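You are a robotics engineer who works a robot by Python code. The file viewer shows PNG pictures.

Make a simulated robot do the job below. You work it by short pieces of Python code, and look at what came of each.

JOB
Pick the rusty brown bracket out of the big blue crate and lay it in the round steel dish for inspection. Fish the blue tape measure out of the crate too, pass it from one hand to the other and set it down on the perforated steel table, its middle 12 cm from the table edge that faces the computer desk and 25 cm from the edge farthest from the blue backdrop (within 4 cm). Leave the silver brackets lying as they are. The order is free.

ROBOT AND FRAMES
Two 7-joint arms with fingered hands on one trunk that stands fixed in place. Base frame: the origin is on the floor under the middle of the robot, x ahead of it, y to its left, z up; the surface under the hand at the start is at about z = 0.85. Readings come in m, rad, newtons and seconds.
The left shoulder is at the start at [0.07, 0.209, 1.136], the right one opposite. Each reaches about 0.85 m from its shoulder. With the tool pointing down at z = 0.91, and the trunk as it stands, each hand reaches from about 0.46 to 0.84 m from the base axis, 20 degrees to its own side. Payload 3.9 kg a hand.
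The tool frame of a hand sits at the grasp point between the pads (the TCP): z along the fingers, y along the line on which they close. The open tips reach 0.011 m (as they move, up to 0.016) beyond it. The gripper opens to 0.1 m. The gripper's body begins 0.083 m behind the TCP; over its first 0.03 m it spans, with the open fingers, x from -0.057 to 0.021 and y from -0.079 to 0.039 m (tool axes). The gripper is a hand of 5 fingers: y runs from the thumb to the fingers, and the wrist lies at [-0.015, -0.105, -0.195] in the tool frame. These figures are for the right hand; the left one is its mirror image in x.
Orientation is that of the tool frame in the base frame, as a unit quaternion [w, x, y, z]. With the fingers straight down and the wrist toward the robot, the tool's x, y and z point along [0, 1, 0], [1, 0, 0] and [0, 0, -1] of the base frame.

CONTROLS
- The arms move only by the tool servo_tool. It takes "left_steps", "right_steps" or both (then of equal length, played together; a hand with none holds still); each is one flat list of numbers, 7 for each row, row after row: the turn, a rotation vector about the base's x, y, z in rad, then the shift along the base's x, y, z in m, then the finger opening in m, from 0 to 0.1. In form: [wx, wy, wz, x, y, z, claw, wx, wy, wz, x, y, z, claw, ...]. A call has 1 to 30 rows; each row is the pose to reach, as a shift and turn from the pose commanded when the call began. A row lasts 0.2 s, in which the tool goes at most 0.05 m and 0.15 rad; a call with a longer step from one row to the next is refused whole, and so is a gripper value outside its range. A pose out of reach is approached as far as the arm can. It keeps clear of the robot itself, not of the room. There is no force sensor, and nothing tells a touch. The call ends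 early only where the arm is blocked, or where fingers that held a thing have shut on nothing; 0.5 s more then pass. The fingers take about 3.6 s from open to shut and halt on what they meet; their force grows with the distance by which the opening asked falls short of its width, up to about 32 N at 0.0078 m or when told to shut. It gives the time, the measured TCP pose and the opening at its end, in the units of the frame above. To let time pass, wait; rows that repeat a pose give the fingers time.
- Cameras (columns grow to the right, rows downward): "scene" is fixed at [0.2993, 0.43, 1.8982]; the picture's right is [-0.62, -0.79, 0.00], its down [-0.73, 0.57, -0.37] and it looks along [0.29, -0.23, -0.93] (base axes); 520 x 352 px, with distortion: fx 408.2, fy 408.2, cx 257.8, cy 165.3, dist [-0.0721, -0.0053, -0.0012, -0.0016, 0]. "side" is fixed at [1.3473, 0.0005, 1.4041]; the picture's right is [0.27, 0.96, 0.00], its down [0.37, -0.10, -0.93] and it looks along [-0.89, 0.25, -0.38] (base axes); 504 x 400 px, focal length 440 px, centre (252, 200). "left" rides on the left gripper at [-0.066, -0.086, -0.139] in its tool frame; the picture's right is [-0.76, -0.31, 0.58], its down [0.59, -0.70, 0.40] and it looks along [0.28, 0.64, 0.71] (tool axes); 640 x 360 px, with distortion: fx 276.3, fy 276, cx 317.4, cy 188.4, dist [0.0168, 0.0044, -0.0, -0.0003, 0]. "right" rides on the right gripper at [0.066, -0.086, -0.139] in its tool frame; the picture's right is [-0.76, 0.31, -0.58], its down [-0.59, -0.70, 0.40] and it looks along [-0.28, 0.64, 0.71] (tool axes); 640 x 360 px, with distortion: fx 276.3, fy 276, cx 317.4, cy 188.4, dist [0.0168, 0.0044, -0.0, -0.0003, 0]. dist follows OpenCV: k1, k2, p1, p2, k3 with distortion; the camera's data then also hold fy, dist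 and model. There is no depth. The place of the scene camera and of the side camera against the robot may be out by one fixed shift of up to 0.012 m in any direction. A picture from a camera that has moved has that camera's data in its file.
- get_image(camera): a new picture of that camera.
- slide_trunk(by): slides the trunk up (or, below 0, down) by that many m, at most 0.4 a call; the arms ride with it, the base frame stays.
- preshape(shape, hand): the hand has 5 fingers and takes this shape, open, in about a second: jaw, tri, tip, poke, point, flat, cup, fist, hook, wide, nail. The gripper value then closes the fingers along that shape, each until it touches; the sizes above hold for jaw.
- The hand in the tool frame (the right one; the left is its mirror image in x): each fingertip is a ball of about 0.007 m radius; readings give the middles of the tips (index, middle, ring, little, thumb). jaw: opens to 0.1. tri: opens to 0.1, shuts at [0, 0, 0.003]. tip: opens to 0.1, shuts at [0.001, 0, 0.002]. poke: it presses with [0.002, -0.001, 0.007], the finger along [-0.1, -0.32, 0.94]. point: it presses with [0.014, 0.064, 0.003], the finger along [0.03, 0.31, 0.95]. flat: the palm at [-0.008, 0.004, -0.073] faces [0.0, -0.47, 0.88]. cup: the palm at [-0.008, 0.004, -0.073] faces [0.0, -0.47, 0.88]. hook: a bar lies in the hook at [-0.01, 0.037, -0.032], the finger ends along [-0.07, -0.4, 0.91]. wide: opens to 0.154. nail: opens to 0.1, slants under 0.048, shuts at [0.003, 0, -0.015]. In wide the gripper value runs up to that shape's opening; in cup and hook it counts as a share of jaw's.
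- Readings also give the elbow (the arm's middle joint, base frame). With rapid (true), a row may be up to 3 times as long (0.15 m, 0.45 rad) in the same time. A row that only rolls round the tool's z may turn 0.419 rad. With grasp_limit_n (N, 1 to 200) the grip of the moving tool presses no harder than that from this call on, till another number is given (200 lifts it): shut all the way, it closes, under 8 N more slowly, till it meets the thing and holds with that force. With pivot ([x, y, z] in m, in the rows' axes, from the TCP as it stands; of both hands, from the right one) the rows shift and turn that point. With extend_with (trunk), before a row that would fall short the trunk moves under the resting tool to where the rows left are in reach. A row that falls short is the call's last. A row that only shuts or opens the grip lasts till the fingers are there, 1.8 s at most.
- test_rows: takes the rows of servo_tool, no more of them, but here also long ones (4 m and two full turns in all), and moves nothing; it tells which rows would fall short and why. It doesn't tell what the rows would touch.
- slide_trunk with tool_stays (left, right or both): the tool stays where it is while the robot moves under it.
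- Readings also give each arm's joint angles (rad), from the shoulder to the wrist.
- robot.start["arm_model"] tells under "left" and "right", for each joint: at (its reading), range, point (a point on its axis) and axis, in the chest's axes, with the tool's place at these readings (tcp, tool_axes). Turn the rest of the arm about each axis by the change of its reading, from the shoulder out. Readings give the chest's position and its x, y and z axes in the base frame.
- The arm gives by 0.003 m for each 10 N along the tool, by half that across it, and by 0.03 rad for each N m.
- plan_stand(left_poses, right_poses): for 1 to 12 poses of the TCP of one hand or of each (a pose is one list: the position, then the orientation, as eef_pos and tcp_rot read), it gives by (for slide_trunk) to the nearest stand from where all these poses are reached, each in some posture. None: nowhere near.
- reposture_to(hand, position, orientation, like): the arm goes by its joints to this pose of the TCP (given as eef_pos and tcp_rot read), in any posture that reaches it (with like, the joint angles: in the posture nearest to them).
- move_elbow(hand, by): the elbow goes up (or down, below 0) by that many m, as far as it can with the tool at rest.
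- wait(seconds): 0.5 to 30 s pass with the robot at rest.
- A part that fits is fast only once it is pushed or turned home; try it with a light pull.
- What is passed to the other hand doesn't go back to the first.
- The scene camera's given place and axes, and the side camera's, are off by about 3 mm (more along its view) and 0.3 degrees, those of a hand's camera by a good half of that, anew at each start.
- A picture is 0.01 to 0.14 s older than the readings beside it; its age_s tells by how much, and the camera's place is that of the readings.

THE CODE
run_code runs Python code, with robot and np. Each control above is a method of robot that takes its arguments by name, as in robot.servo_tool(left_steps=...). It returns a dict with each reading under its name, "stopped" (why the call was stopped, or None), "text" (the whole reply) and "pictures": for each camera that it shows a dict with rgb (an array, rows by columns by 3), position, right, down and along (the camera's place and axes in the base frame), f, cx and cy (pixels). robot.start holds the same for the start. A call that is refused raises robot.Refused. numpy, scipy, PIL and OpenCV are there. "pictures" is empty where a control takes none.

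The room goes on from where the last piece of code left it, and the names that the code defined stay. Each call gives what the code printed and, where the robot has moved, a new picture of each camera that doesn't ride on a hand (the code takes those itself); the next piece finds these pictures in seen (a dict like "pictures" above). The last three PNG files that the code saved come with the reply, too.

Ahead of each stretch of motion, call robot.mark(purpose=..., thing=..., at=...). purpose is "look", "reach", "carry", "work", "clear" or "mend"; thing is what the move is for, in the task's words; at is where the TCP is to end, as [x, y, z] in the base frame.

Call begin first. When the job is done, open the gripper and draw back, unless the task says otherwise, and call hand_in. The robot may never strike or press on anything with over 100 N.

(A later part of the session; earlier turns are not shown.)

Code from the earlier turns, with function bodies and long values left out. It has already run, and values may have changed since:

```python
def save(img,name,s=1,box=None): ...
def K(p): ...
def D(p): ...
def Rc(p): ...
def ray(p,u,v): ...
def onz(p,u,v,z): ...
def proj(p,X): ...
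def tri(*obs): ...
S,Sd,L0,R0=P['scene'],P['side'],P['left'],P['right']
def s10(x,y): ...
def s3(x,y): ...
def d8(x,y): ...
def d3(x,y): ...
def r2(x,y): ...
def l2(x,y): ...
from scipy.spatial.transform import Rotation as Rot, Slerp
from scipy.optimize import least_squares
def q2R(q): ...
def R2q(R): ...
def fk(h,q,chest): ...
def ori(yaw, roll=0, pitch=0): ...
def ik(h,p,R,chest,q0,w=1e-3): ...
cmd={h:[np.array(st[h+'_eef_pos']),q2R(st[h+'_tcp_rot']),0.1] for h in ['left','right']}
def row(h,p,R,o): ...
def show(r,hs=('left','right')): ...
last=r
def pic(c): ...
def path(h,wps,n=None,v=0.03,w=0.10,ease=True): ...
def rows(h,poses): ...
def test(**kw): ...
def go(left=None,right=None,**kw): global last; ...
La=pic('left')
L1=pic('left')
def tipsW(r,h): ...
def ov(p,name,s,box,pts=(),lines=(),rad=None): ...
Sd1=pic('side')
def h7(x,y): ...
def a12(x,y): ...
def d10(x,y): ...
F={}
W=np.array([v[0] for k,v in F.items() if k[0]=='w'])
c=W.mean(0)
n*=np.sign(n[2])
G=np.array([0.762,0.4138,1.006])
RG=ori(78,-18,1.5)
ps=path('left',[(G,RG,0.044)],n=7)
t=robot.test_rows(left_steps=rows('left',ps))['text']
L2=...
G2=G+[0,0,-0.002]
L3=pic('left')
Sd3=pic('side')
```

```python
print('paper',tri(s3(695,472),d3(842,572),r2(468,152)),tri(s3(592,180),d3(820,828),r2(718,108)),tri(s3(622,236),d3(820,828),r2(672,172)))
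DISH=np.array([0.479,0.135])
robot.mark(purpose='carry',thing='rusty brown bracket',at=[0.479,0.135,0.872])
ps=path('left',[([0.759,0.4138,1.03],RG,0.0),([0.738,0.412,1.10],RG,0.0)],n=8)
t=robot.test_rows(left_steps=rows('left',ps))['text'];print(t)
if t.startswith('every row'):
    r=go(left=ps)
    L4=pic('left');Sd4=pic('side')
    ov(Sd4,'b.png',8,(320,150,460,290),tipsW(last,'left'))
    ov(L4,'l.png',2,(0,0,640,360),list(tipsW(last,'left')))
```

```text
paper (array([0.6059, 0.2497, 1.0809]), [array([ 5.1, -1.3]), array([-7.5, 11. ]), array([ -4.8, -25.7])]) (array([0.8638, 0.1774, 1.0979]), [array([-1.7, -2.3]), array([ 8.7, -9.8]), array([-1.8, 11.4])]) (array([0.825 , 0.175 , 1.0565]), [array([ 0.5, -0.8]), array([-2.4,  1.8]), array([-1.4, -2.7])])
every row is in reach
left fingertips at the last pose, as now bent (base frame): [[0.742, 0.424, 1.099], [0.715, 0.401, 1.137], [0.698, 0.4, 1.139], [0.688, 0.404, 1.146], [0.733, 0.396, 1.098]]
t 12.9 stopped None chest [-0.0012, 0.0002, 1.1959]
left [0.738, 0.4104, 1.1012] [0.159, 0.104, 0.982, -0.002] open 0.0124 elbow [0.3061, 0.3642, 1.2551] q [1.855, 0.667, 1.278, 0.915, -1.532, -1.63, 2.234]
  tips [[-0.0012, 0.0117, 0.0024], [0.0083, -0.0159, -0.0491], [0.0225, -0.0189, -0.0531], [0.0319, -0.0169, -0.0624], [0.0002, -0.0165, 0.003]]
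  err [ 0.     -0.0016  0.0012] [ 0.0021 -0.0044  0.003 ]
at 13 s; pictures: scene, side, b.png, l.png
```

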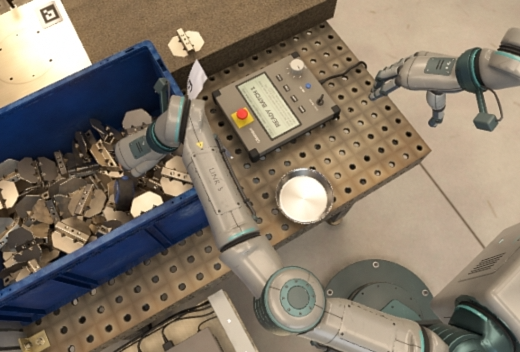

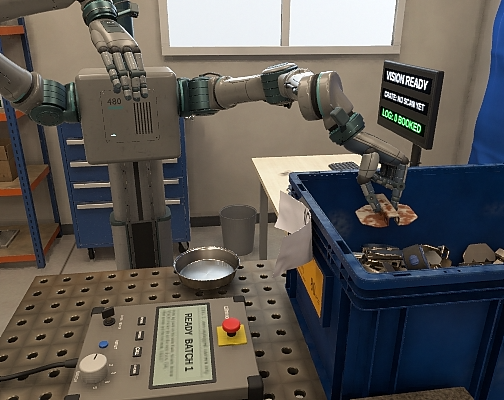

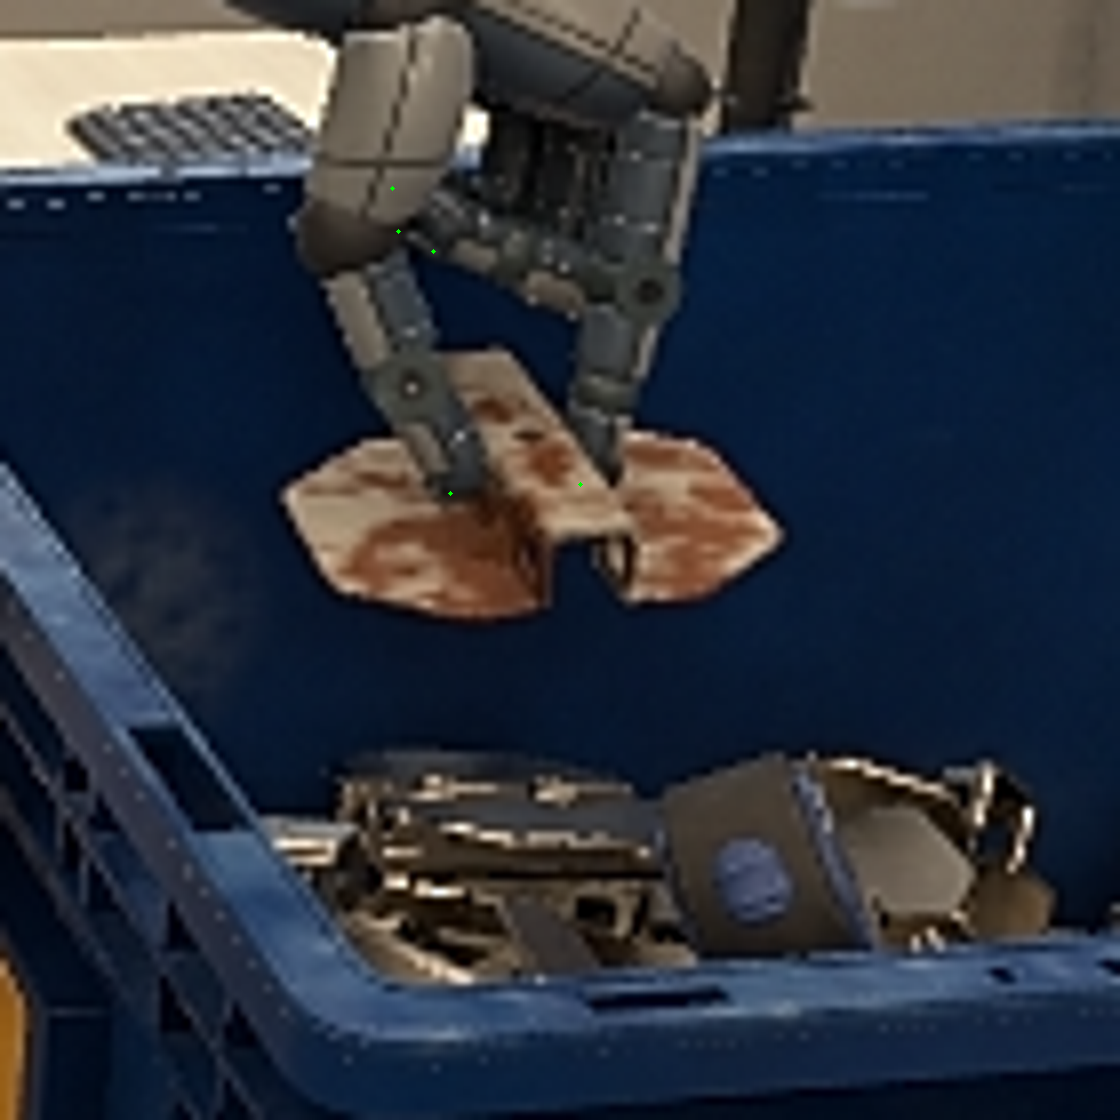

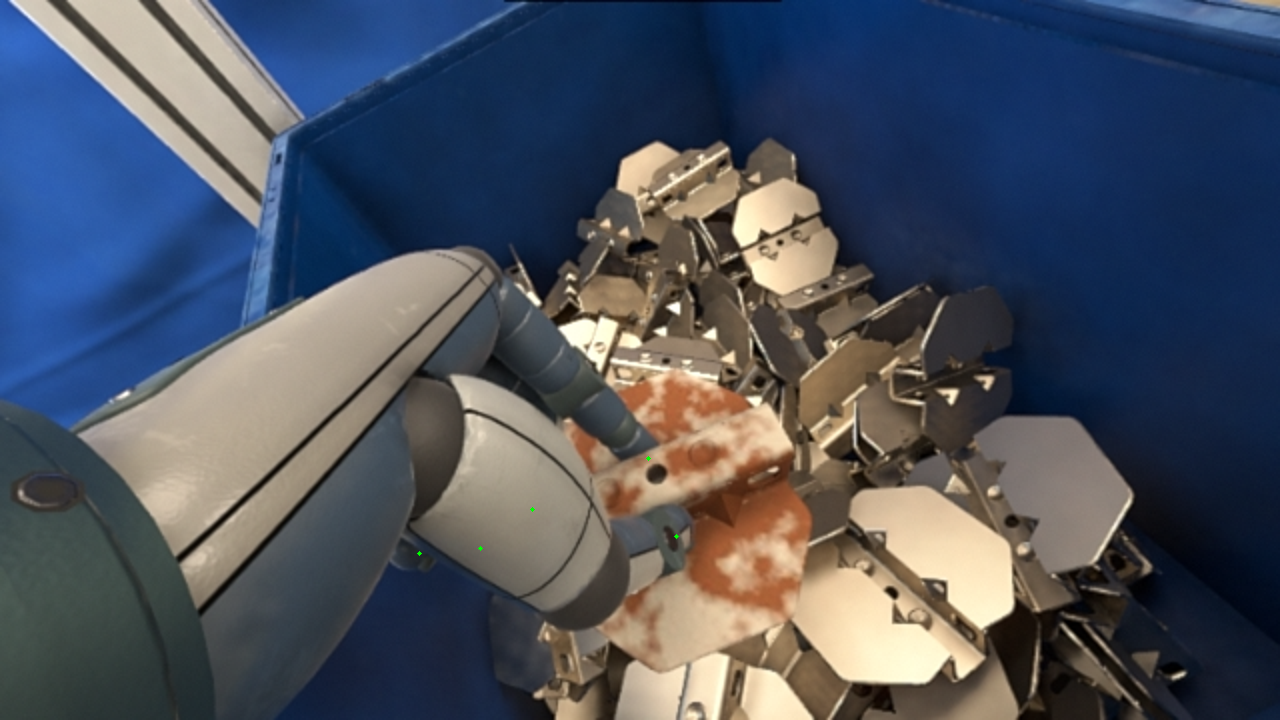

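```python
e8=lambda x,y:(Sd4,320+x/8-.5-0.6,150+y/8-.5+1.6)
m2=lambda x,y:(L4,x/2-.5,y/2-.5)
B=[tri(m2(811,517),e8(470,620)),tri(m2(798,614),e8(330,590)),tri(m2(662,672),e8(280,495)),tri(m2(678,368),e8(785,538)),tri(m2(746,396),e8(705,595))]
for b in B:print(b)
print('hole',tri(m2(656,474),e8(530,436)))
W=np.array([b[0] for b in B]);c=W.mean(0);n=np.linalg.svd(W-c)[2][2];n*=np.sign(n[2]);print(c,n,(W-c)@n,(np.array(last['left_eef_pos'])-c)@n)
def circ(c,r,n=(0,0,1)):
    n=np.array(n,float);n/=np.linalg.norm(n);a=np.cross(n,[1,0.01,0.02]);a/=np.linalg.norm(a);b=np.cross(n,a)
    return [np.array(c)+r*(np.cos(t)*a+np.sin(t)*b) for t in np.linspace(0,2*np.pi,49)]
R4=pic('right')
ls=[circ([0.4785,0.135,0.888],0.074),circ([0.4785,0.135,0.853],0.062)]
ov(R4,'a.png',5,(70,160,280,320),lines=ls);ov(Sd4,'b.png',10,(160,230,255,305),lines=ls);ov(S,'c.png',10,(265,155,345,235),lines=ls)
```

```text
(array([0.772 , 0.379 , 1.0838]), [array([0.5, 1.5]), array([ 0.5, -0.2])])
(array([0.7504, 0.3594, 1.0832]), [array([0.9, 3. ]), array([ 0.9, -0.2])])
(array([0.7104, 0.3681, 1.0868]), [array([0.4, 2.6]), array([ 0.7, -0.1])])
(array([0.7717, 0.4516, 1.0928]), [array([-0.1, -0.3]), array([-0.2,  0.1])])
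(array([0.7836, 0.4256, 1.0887]), [array([0.2, 0.5]), array([ 0.2, -0.1])])
hole (array([0.7409, 0.4082, 1.109 ]), [array([0.2, 0.7]), array([ 0.2, -0.1])])
[0.7576 0.3968 1.0871] [ 0.0696 -0.1207  0.9902] [-0.0001  0.0002 -0.0001  0.0001 -0.    ] 0.010976086124234627
at 13 s; pictures: a.png, b.png, c.png
```

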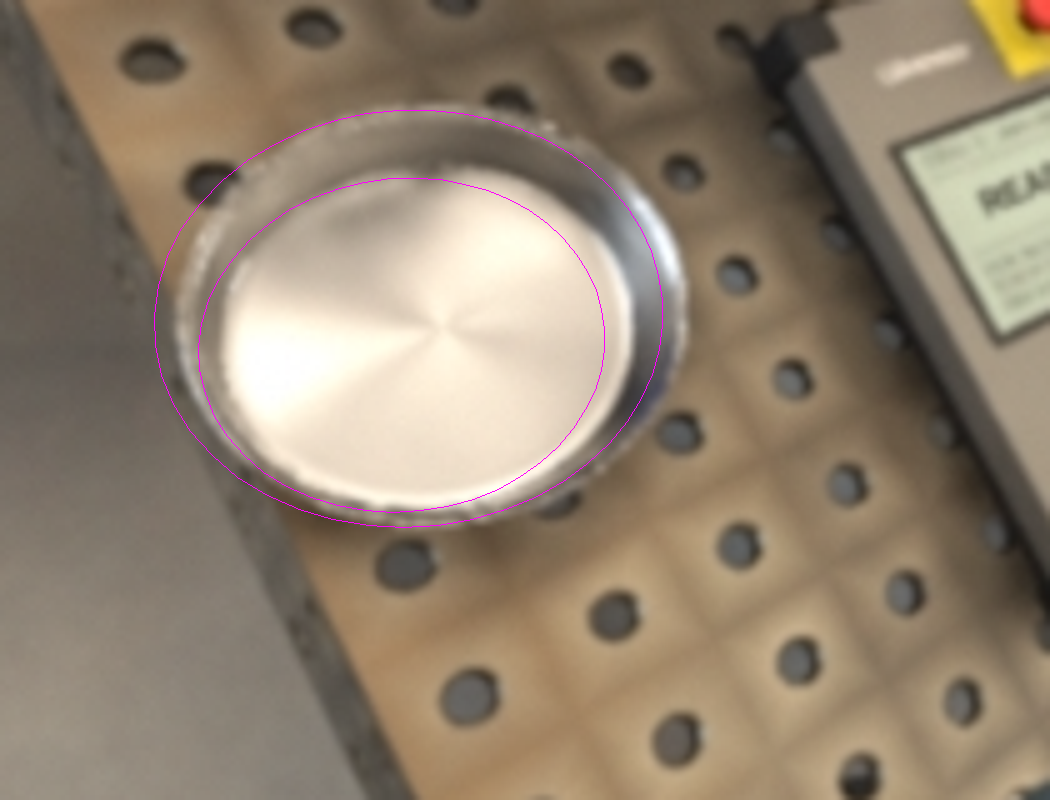

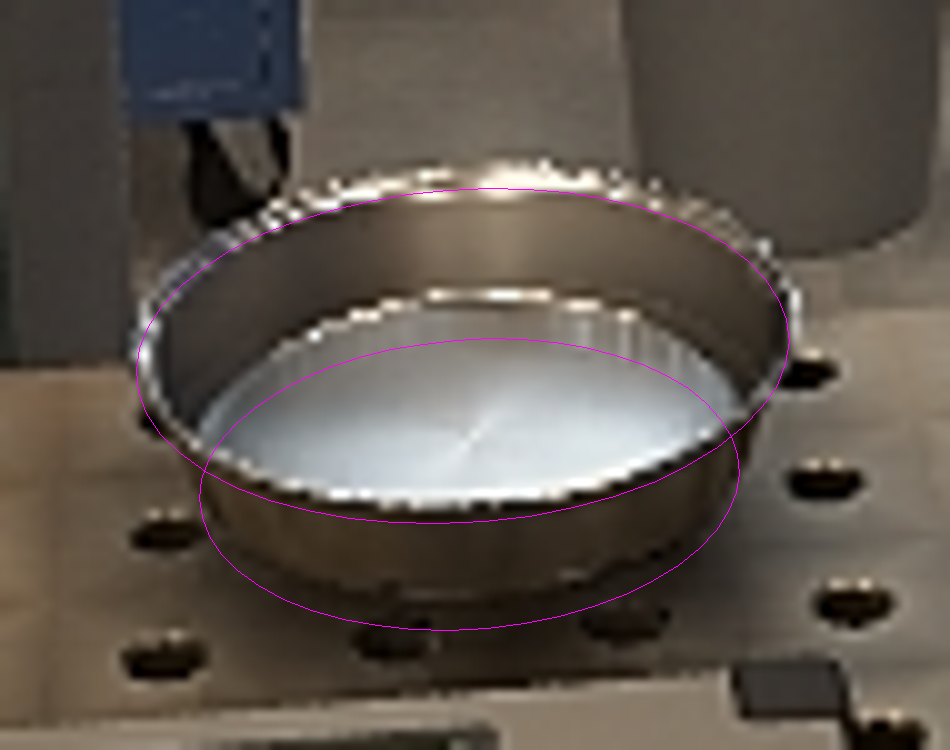

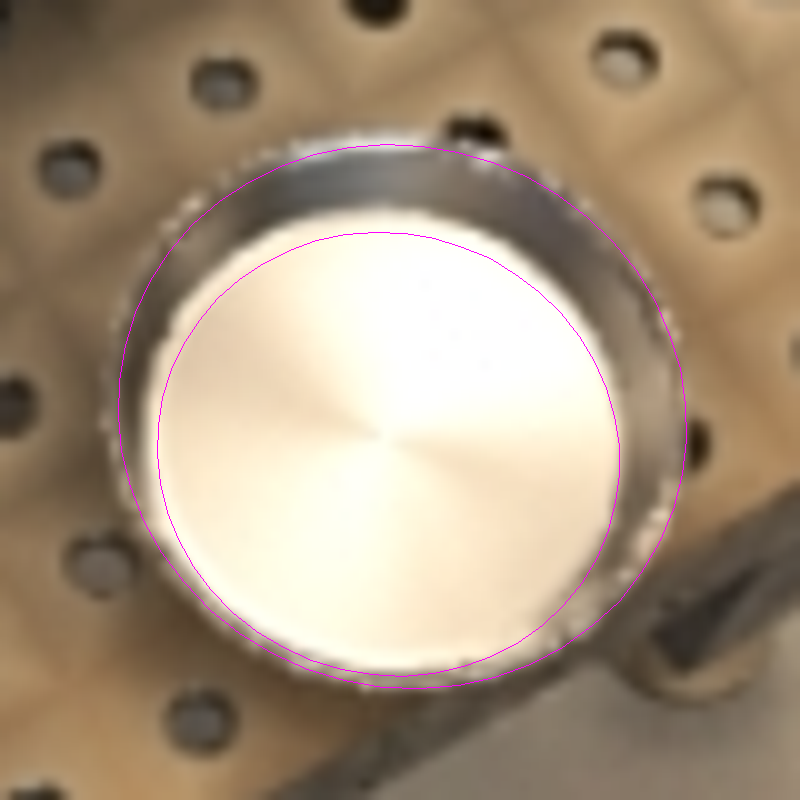

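```python
dobs=[(R4,70+440/5-.5,160+325/5-.5),(Sd4,160+470/10-.5-.6,230+435/10-.5+1.6),(S,265+38.5-.5,155+44-.5)]
print(tri(*dobs))
def align(a,b):
    a=np.array(a,float);b=np.array(b,float);a/=np.linalg.norm(a);b/=np.linalg.norm(b);v=np.cross(a,b)
    return Rot.from_rotvec(v/np.linalg.norm(v)*np.arctan2(np.linalg.norm(v),a@b)).as_matrix()
Rz=lambda d:Rot.from_euler('z',d,degrees=True).as_matrix()
RL=align([0.06,-0.095,0.99],[0,0,1])@RG
RD=Rz(-45)@RL
ps=path('left',[([0.69,0.385,1.175],Rz(-8)@RG,0),([0.585,0.275,1.19],Rz(-32)@RL,0),([0.495,0.16,1.10],Rz(-44)@RL,0),([0.481,0.137,0.925],RD,0)])
q=np.array(last['left_joint angles']);ch=np.array(last['chest position'])
rp=np.array(last['right_eef_pos']);rR=q2R(last['right_tcp_rot'])
rpts=rp+np.array([[0.006,0.056,0],[0,-0.058,0],[0.066,-0.086,-0.139],[0.01,0.035,-0.08],[-0.015,-0.105,-0.195]])@rR.T
for p,R,o in ps:
    q,e=ik('left',p,R,ch,q);pts=fk('left',q,ch)[2]
    lp=np.array([pts[5],p+R@[-0.066,-0.086,-0.139],p+R@[0,-0.05,-0.1]])
    print(p,q.round(2),round(e,4),pts[3],pts[5],np.linalg.norm(lp[:,None]-rpts[None],axis=2).min(1))
test(left=ps)
```

```text
(array([0.4817, 0.1343, 0.8614]), [array([-1.6,  0.4]), array([0.4, 0.1]), array([ 0.1, -1.1])])
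[0.7323 0.4101 1.1133] [ 1.88  0.68  1.29  0.94 -1.52 -1.65  2.22] 0.0 [0.302  0.368  1.2608] [0.6353 0.3194 1.2912] [0.3304 0.3832 0.4023]
[0.7247 0.4067 1.1302] [ 1.91  0.71  1.29  0.99 -1.5  -1.69  2.22] 0.0 [0.295  0.3751 1.2677] [0.6259 0.318  1.3082] [0.3264 0.3746 0.3934]
[0.715  0.4013 1.1488] [ 1.95  0.74  1.3   1.06 -1.48 -1.73  2.22] 0.0 [0.2864 0.3831 1.2747] [0.6137 0.3154 1.3268] [0.3217 0.3638 0.3826]
[0.7031 0.3938 1.1656] [ 1.99  0.79  1.31  1.13 -1.46 -1.77  2.22] 0.0 [0.2764 0.3923 1.2806] [0.5988 0.3116 1.3436] [0.3159 0.3505 0.3702]
[0.6889 0.3842 1.1753] [ 2.02  0.84  1.32  1.24 -1.44 -1.79  2.23] 0.0 [0.2646 0.4037 1.2833] [0.581  0.3069 1.3533] [0.3079 0.3338 0.356 ]
[0.6716 0.37   1.18  ] [ 2.05  0.9   1.33  1.36 -1.42 -1.8   2.23] 0.0 [0.25   0.4176 1.2827] [0.5585 0.3017 1.3585] [0.2953 0.3122 0.3383]
[0.651  0.3498 1.1841] [ 2.08  0.98  1.36  1.49 -1.39 -1.8   2.21] 0.0 [0.2335 0.4319 1.2798] [0.5317 0.2961 1.3635] [0.2823 0.2866 0.3168]
[0.6284 0.3253 1.1872] [ 2.1   1.05  1.38  1.63 -1.36 -1.78  2.18] 0.0 [0.2174 0.4445 1.2755] [0.5036 0.2895 1.3674] [0.2703 0.2596 0.2932]
[0.6055 0.299  1.1893] [ 2.11  1.11  1.4   1.74 -1.32 -1.77  2.16] 0.0 [0.2038 0.4539 1.2711] [0.4771 0.2805 1.3695] [0.2586 0.2328 0.269 ]
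[0.5843 0.2742 1.19  ] [ 2.12  1.15  1.42  1.84 -1.29 -1.76  2.16] 0.0 [0.1948 0.4594 1.2686] [0.4542 0.2674 1.3698] [0.2452 0.2044 0.2454]
[0.5631 0.2488 1.1843] [ 2.13  1.17  1.42  1.95 -1.27 -1.76  2.19] 0.0 [0.1889 0.4629 1.2665] [0.4325 0.2495 1.3639] [0.2286 0.1752 0.2203]
[0.5411 0.2213 1.1698] [ 2.13  1.19  1.42  2.06 -1.28 -1.75  2.23] 0.0 [0.1849 0.4656 1.2633] [0.4108 0.2291 1.3494] [0.2119 0.1469 0.1947]
[0.521  0.1954 1.1495] [ 2.11  1.2   1.41  2.16 -1.31 -1.72  2.28] 0.0 [0.1838 0.467  1.2597] [0.3912 0.209  1.3292] [0.1995 0.1226 0.1743]
[0.5052 0.1744 1.1264] [ 2.09  1.2   1.39  2.25 -1.36 -1.69  2.33] 0.0 [0.1855 0.4671 1.256 ] [0.3761 0.1922 1.3062] [0.194  0.1034 0.1636]
[0.4958 0.1612 1.1035] [ 2.05  1.2   1.37  2.3  -1.43 -1.66  2.37] 0.0 [0.1884 0.4667 1.2517] [0.3671 0.1813 1.2834] [0.192  0.0958 0.1633]
[0.4916 0.1546 1.0811] [ 2.01  1.2   1.34  2.34 -1.5  -1.63  2.41] 0.0 [0.1914 0.4664 1.2465] [0.363  0.1753 1.2609] [0.1895 0.0971 0.1703]
[0.4882 0.149  1.0565] [ 1.97  1.19  1.31  2.36 -1.59 -1.59  2.44] 0.0 [0.1951 0.4658 1.2404] [0.3597 0.1703 1.2363] [0.1905 0.1054 0.1821]
[0.4855 0.1446 1.0308] [ 1.92  1.18  1.27  2.38 -1.68 -1.56  2.47] 0.0 [0.1994 0.4647 1.2337] [0.3571 0.1663 1.2107] [0.1954 0.1196 0.1977]
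[0.4835 0.1413 1.0053] [ 1.86  1.17  1.24  2.38 -1.78 -1.53  2.51] 0.0 [0.2042 0.4632 1.2266] [0.3551 0.1633 1.1851] [0.2037 0.1375 0.2157]
[0.4822 0.1391 0.9809] [ 1.81  1.15  1.2   2.38 -1.88 -1.49  2.54] 0.0 [0.209  0.4613 1.2195] [0.3539 0.1613 1.1608] [0.2144 0.1567 0.2345]
[0.4814 0.1377 0.9588] [ 1.77  1.14  1.17  2.37 -1.96 -1.47  2.57] 0.0 [0.2136 0.4592 1.2127] [0.3531 0.1601 1.1387] [0.2262 0.1753 0.2526]
[0.4811 0.1371 0.9399] [ 1.72  1.12  1.15  2.35 -2.03 -1.44  2.59] 0.0 [0.2176 0.4572 1.2067] [0.3528 0.1596 1.1198] [0.2373 0.192  0.2688]
[0.481 0.137 0.925] [ 1.69  1.11  1.13  2.34 -2.09 -1.42  2.61] 0.0 [0.2208 0.4554 1.2018] [0.3527 0.1594 1.1048] [0.2469 0.2054 0.2819]
every row is in reach
left fingertips at the last pose, as now bent (base frame): [[0.492, 0.142, 0.923], [0.456, 0.152, 0.969], [0.444, 0.163, 0.968], [0.44, 0.174, 0.973], [0.467, 0.127, 0.924]]
at 13 s; pictures: scene, side
```

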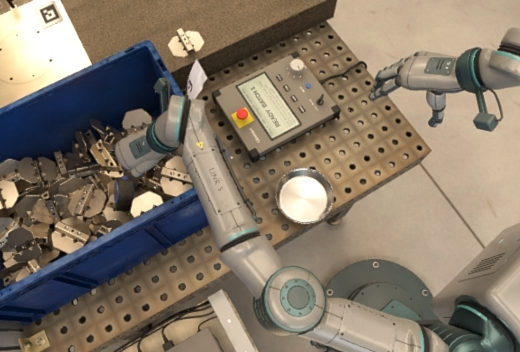

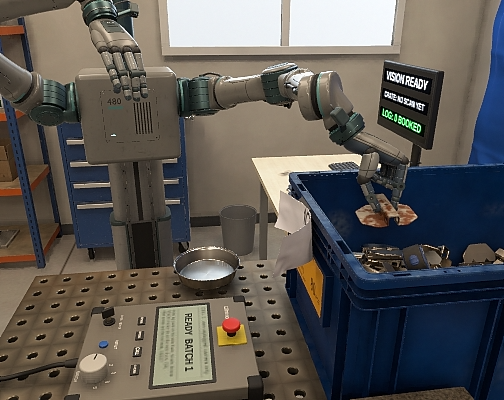

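```python
r=go(left=ps)
L5=pic('left');Sd5=pic('side');R5=pic('right');S5=pic('scene')
ov(Sd5,'b.png',10,(160,200,255,305),tipsW(last,'left'))
ov(L5,'l.png',4,(220,130,500,360),list(tipsW(last,'left')),lines=[circ([0.4817,0.135,0.889],0.074),circ([0.4817,0.135,0.861],0.063)])
ov(R5,'a.png',5,(70,130,280,320))
```

```text
t 18.1 stopped None chest [-0.0012, 0.0001, 1.196]
left [0.4801, 0.1373, 0.9264] [0.16, 0.464, 0.863, -0.12] open 0.0121 elbow [0.2182, 0.4555, 1.2039] q [1.716, 1.117, 1.108, 2.346, -2.087, -1.407, 2.606]
  tips [[-0.0012, 0.0117, 0.0024], [0.0083, -0.0159, -0.0491], [0.0226, -0.0192, -0.0554], [0.0319, -0.0169, -0.0624], [-0.001, -0.0172, 0.0032]]
  err [-0.0009  0.0003  0.0014] [-0.0068  0.0003 -0.0022]
at 18 s; pictures: scene, side, b.png, l.png, a.png
```

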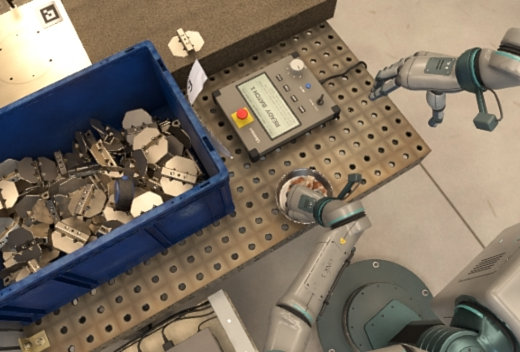

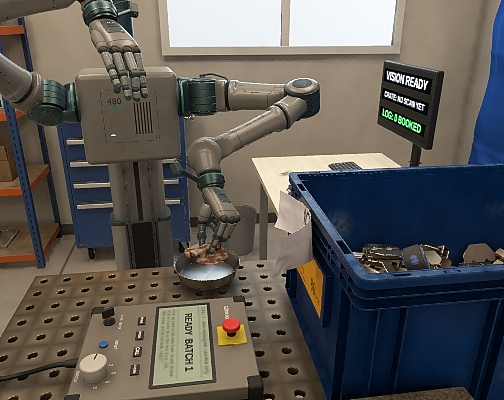

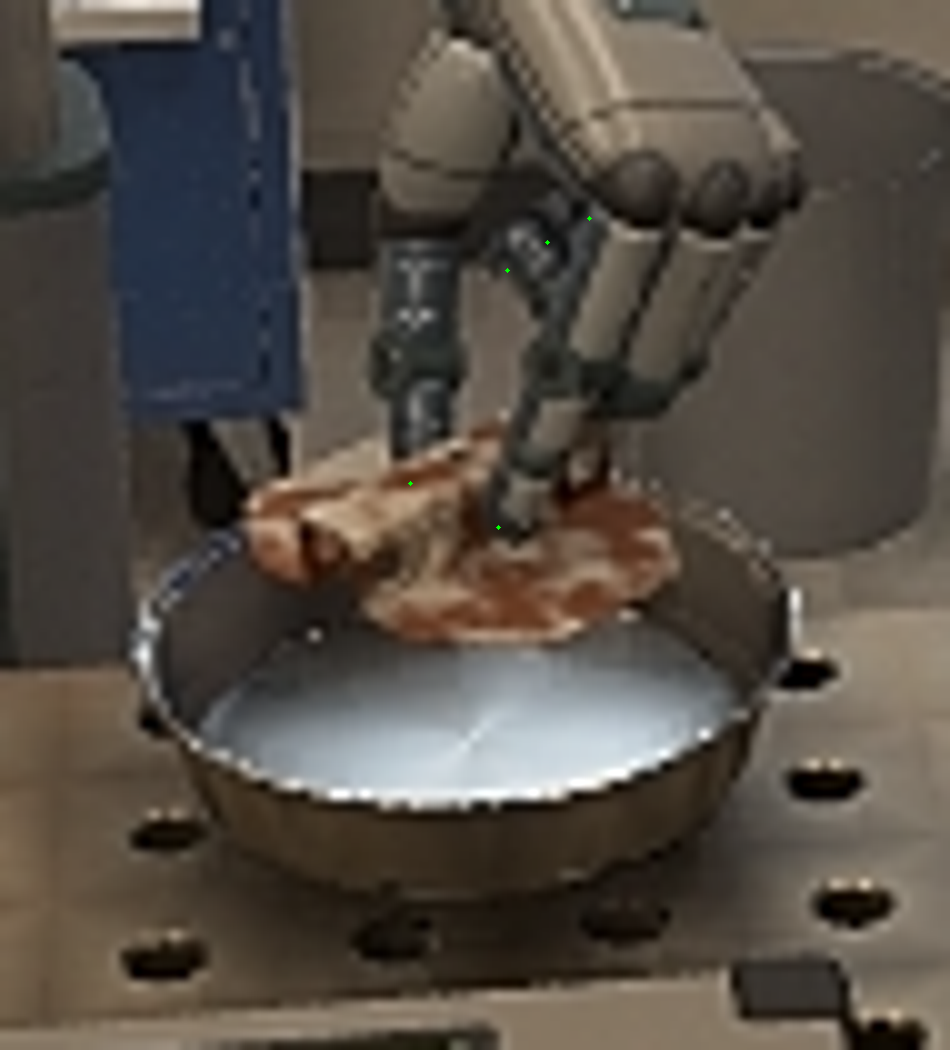

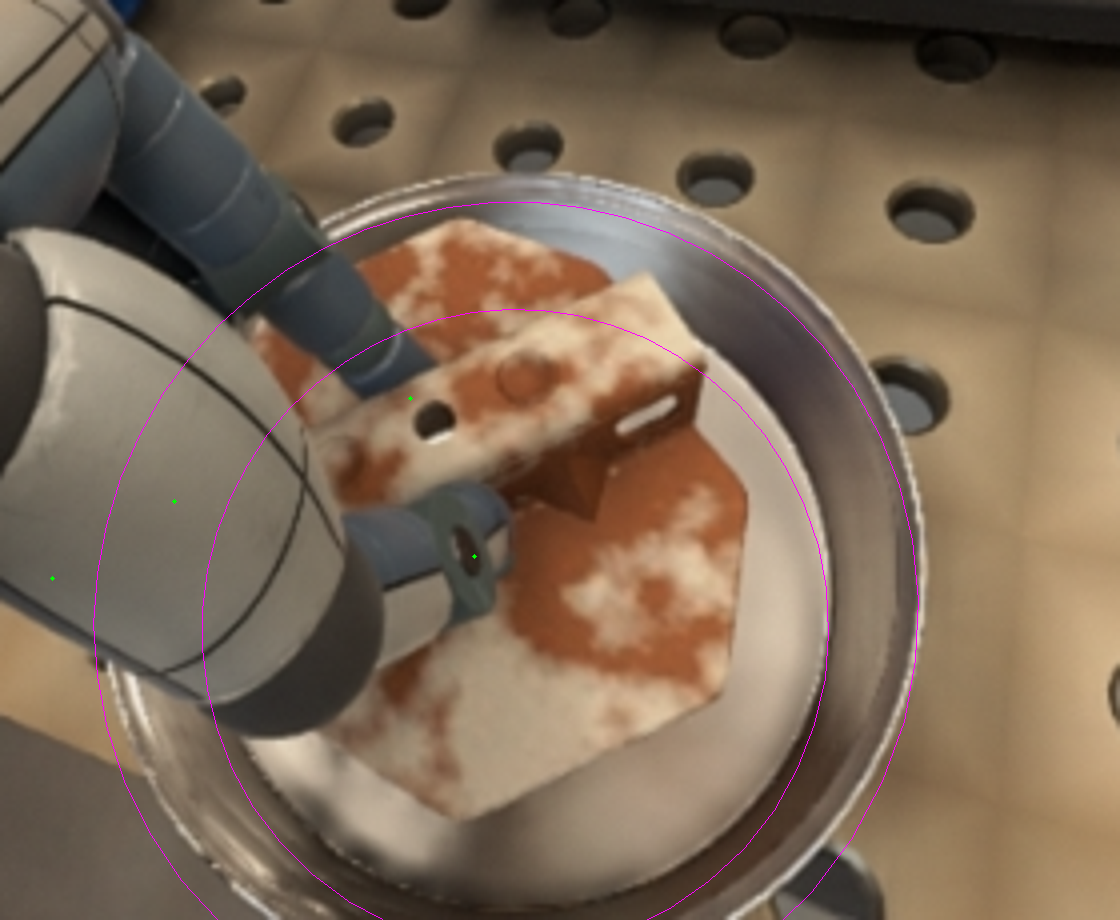

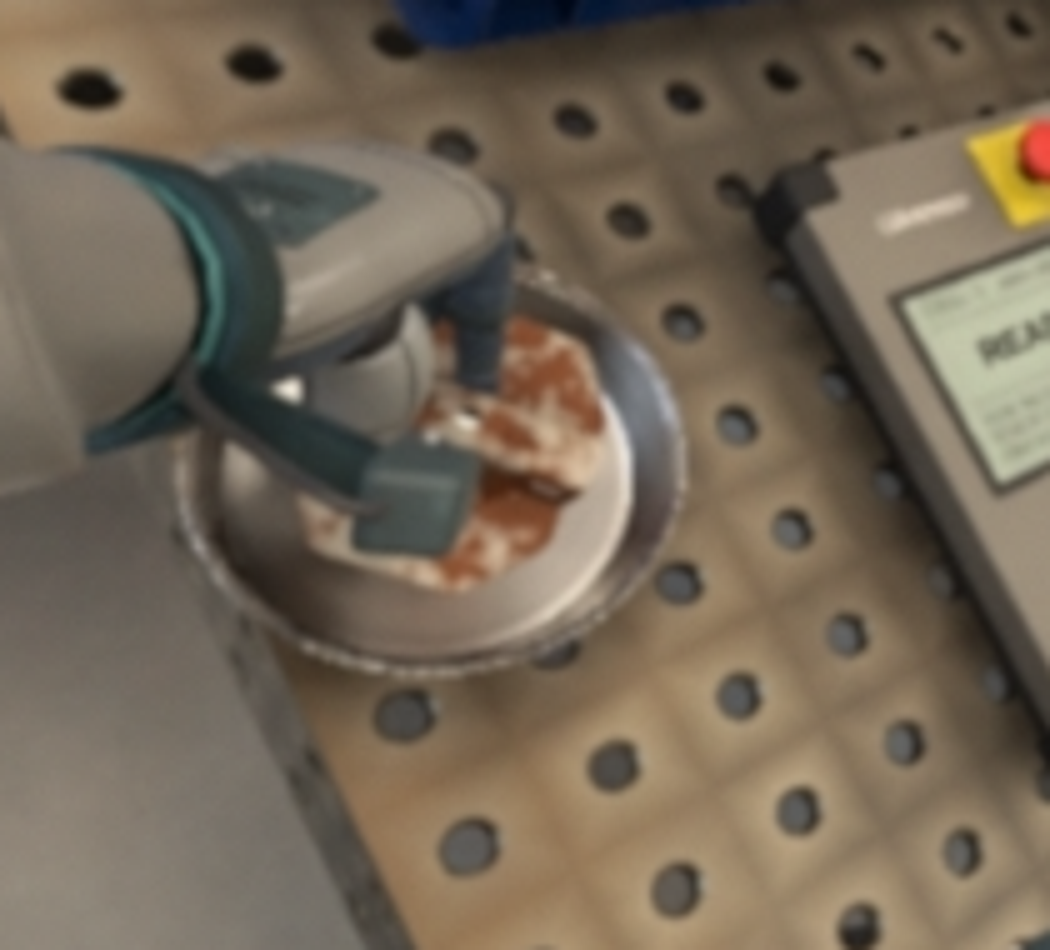

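```python
l4=lambda x,y:(L5,220+x/4-.5,130+y/4-.5)
r5=lambda x,y:(R5,70+x/5-.5,130+y/5-.5)
r4=lambda x,y:(R4,70+x/5-.5,160+y/5-.5)
e5=lambda x,y:(Sd5,160+x/10-.5-1.3,200+y/10-.5+1.5)
sc=lambda x,y:(S,265+x/10-.5,155+y/10-.5)
def fitc(obs,x0):
    f=lambda x:[np.linalg.norm(onz(*o,x[2])[:2]-x[:2])-x[3] for o in obs]
    s=least_squares(f,x0);return s.x,np.std(s.fun)
rim=[l4(322,222),l4(520,174),l4(700,220),l4(865,380),l4(924,570),l4(880,760),l4(770,905),l4(250,895),l4(112,700),
     r4(178,310),r4(420,100),r4(686,300),r4(420,525),r4(600,465),r4(250,470),e5(135,660),e5(800,610),e5(450,803)]
flo=[l4(705,345),l4(790,445),l4(829,600),l4(780,780),l4(650,880),l4(500,900),l4(350,850),l4(250,745),
     r4(222,350),r4(430,165),r4(634,320),r4(420,505),r4(570,445),r4(290,470),e5(210,720),e5(740,700)]
print(fitc(rim,[.48,.135,.89,.074]),fitc(flo,[.48,.135,.86,.06]))
print(tri(l4(930,210),r5(790,528)),tri(l4(716,178),r5(735,426)),tri(l4(529,147),r5(683,322)),tri(l4(363,122),r5(628,220)),tri(l4(955,58),r5(888,483)))
for z in (0.84,0.85,0.86):
    X=np.array([onz(*l4(*a),z) for a in [(930,210),(716,178),(529,147),(363,122)]]);print(z,np.linalg.norm(np.diff(X,axis=0),axis=1))
print('wing',tri(l4(462,218),e5(572,638),r5(590,345)),tri(l4(598,263),e5(405,642)),tri(l4(722,695),e5(245,500),r5(460,593)),tri(l4(455,822),r5(305,545)),tri(l4(748,495),r5(550,545),e5(262,572)))
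```

```text
(array([0.4849, 0.1334, 0.8932, 0.0742]), np.float64(0.0016559025481390124)) (array([0.4859, 0.1328, 0.8624, 0.0622]), np.float64(0.0015511750971101631))
(array([0.583 , 0.0505, 0.854 ]), [array([1.9, 1.8]), array([ 0.2, -1.1])]) (array([0.5856, 0.0981, 0.8596]), [array([2. , 0.9]), array([-0.2, -1. ])]) (array([0.591 , 0.1451, 0.8627]), [array([1.2, 0.1]), array([-0.4, -0.5])]) (array([0.5975, 0.1929, 0.8621]), [array([ 0.4, -0.1]), array([-0.2, -0.1])]) (array([0.631 , 0.0437, 0.8534]), [array([2.1, 1.4]), array([-0. , -1.1])])
0.84 [0.0514 0.0518 0.0519]
0.85 [0.0493 0.0497 0.0497]
0.86 [0.0472 0.0476 0.0476]
wing (array([0.5334, 0.1435, 0.9144]), [array([-0.2,  0. ]), array([-1.6,  0.5]), array([-0.9, -1.7])]) (array([0.5249, 0.1142, 0.9153]), [array([3. , 0.6]), array([ 1. , -0.3])]) (array([0.4548, 0.0878, 0.9158]), [array([4.1, 3.1]), array([0.4, 0. ]), array([ 0.2, -1.1])]) (array([0.4357, 0.1304, 0.8777]), [array([0.9, 0.3]), array([-0.2, -0.3])]) (array([0.485 , 0.0868, 0.9139]), [array([2.5, 2.3]), array([ 0.2, -1. ]), array([0.1, 0. ])])
at 18 s; pictures: none, as the robot has not moved
```

```python
e0=lambda x,y:(Sd4,160+x/10-.5,230+y/10-.5)
print(tri(e0(470,435),sc(385,440)))
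for a in [(165,660),(850,605),(825,482),(392,638),(625,622)]:
    X=onz(*e0(*a),0.851);print(a,X,(proj(S,X)[0]+.5-[265,155])*10)
print(tri(e0(165,660),sc(625,60)),tri(e0(850,605),sc(70,168)))
```

```text
(array([0.479 , 0.1361, 0.8639]), [array([0.3, 0.1]), array([ 0.3, -0.2])])
(165, 660) [0.5302 0.0586 0.851 ] [476.5029 146.6928]
(850, 605) [0.5501 0.2069 0.851 ] [ 11.5634 409.1418]
(825, 482) [0.5001 0.214  0.851 ] [107.5184 566.6042]
(392, 638) [0.5353 0.1073 0.851 ] [330.0238 235.3422]
(625, 622) [0.5431 0.1576 0.851 ] [169.8915 321.5712]
(array([0.5271, 0.037 , 0.8605]), [array([-10.6,  -2.9]), array([-7.7,  3.7])]) (array([0.5902, 0.1779, 0.886 ]), [array([-8.7, -1.5]), array([-6.5,  2.3])])
at 18 s; pictures: none, as the robot has not moved
```

```python
hs=[tri(e0(165,660),sc(473,138))[0],tri(e0(850,605),sc(5,405))[0],tri(e0(825,482),sc(102,564))[0]];print(hs)
floor=0.8485+0.8639-np.mean([h[2] for h in hs]);print('floor',floor)
floor=float(np.clip(floor,0.853,0.861))
PD=np.array([0.485,0.135,floor+0.0115])
robot.mark(purpose='carry',thing='rusty brown bracket',at=[float(v) for v in PD])
p0=cmd['left'][0]
ps=[(p0+(PD-p0)*u,RD,0.0) for u in (0.15,0.4,0.63,0.81,0.93,1.0)]
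r=go(left=ps)
L6=pic('left');Sd6=pic('side')
ov(Sd6,'b.png',10,(160,200,255,305),tipsW(last,'left'))
ov(L6,'l.png',4,(220,130,500,360),list(tipsW(last,'left')))
```

```text
[array([0.5325, 0.0584, 0.8526]), array([0.5517, 0.2071, 0.8519]), array([0.5013, 0.2143, 0.8516])]
floor 0.8603651875558586
t 19.8 stopped None chest [-0.0005, -0.0006, 1.1977]
left [0.4853, 0.1347, 0.8778] [0.163, 0.465, 0.863, -0.114] open 0.0121 elbow [0.2385, 0.4499, 1.1859] q [1.585, 1.051, 1.079, 2.262, -2.264, -1.353, 2.67]
  tips [[-0.0012, 0.0117, 0.0024], [0.0083, -0.0159, -0.0491], [0.0226, -0.0192, -0.0554], [0.0319, -0.0169, -0.0624], [0.0005, -0.0158, 0.0023]]
  err [ 0.0003 -0.0003  0.0059] [ 0.0011 -0.0107 -0.0013]
at 20 s; pictures: scene, side, b.png, l.png
```

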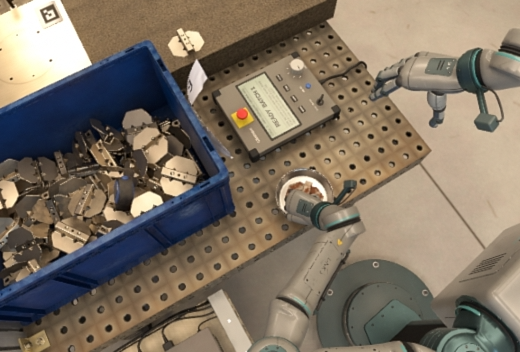

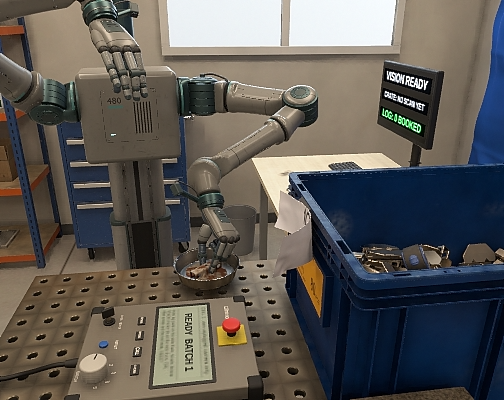

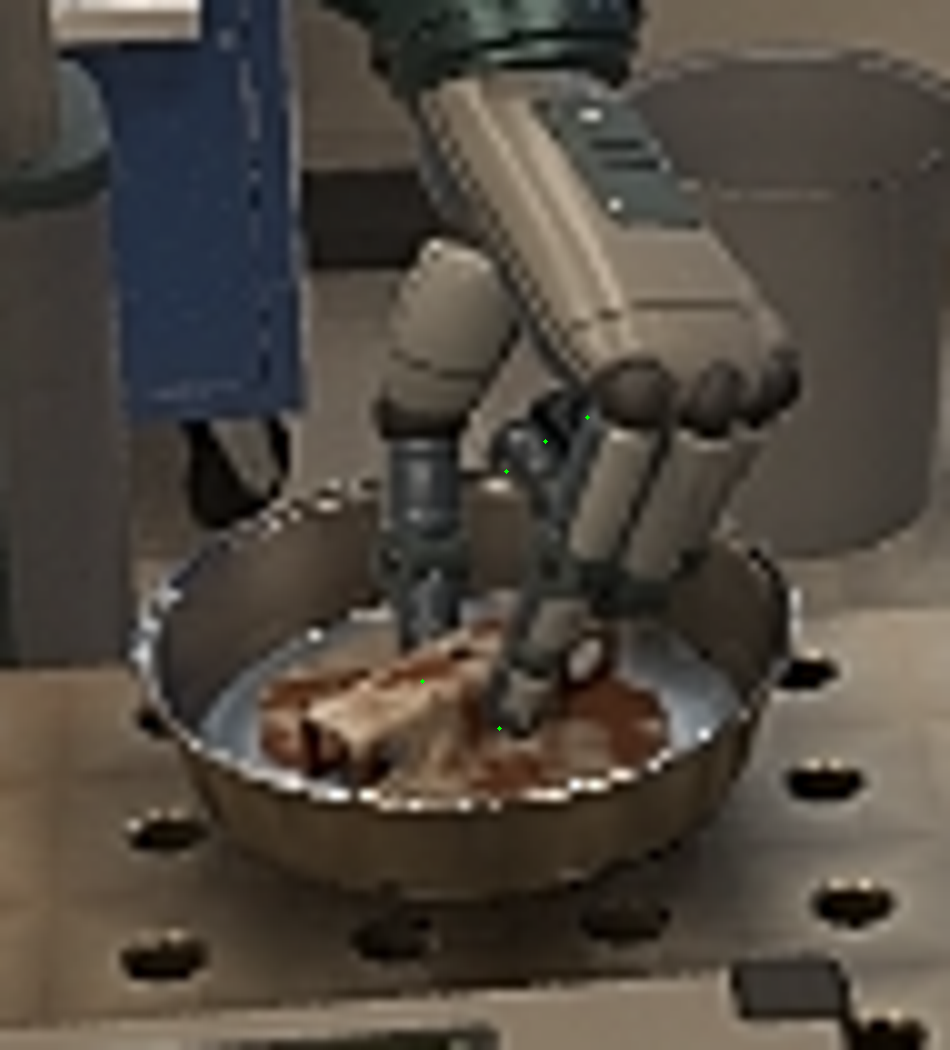

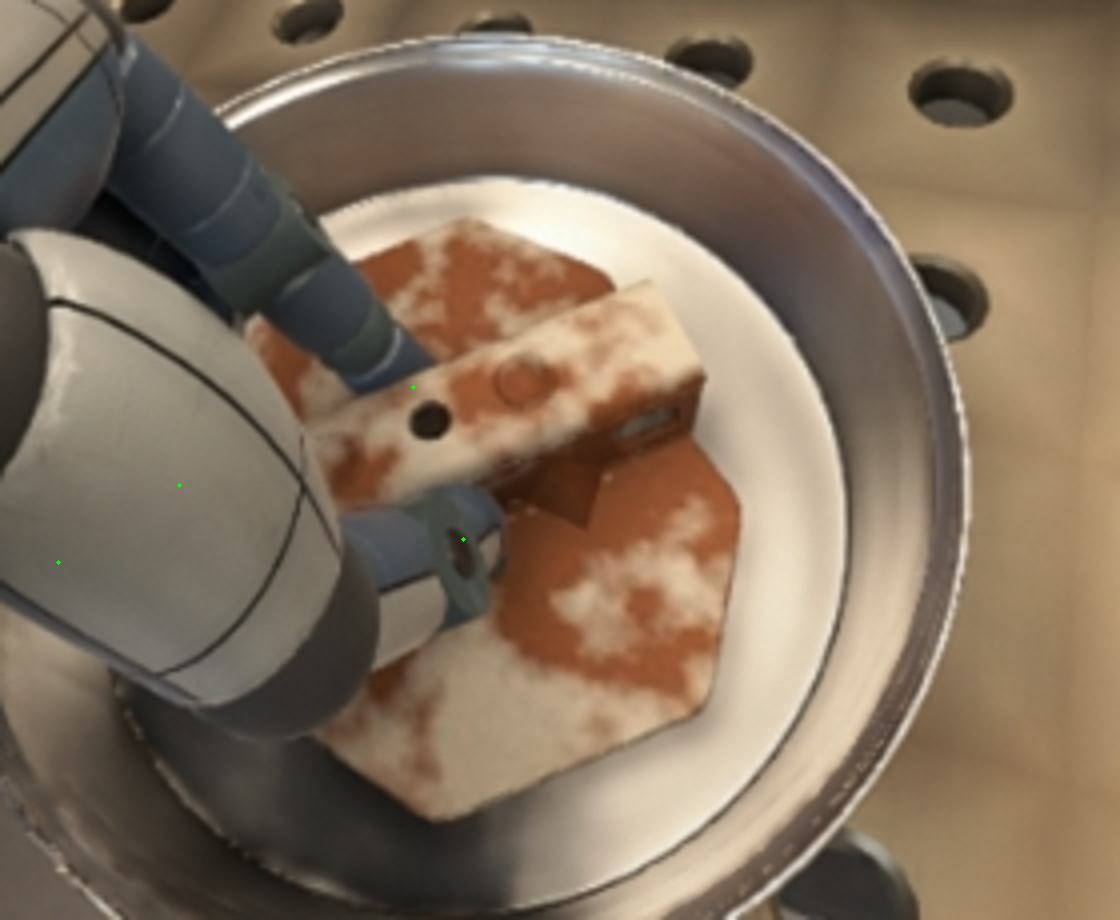

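```python
def avg(c,n=6):
    ps=[pic(c) for _ in range(n)];p=dict(ps[0]);p['rgb']=np.mean([x['rgb'] for x in ps],0).round().astype(np.uint8);return p
S6=avg('scene');Sd6=avg('side')
ov(S6,'a.png',10,(70,130,190,240))
ov(Sd6,'b.png',14,(370,225,460,285))
ov(L1,'c.png',10,(275,190,395,290))
```

```text
at 20 s; pictures: a.png, b.png, c.png
```

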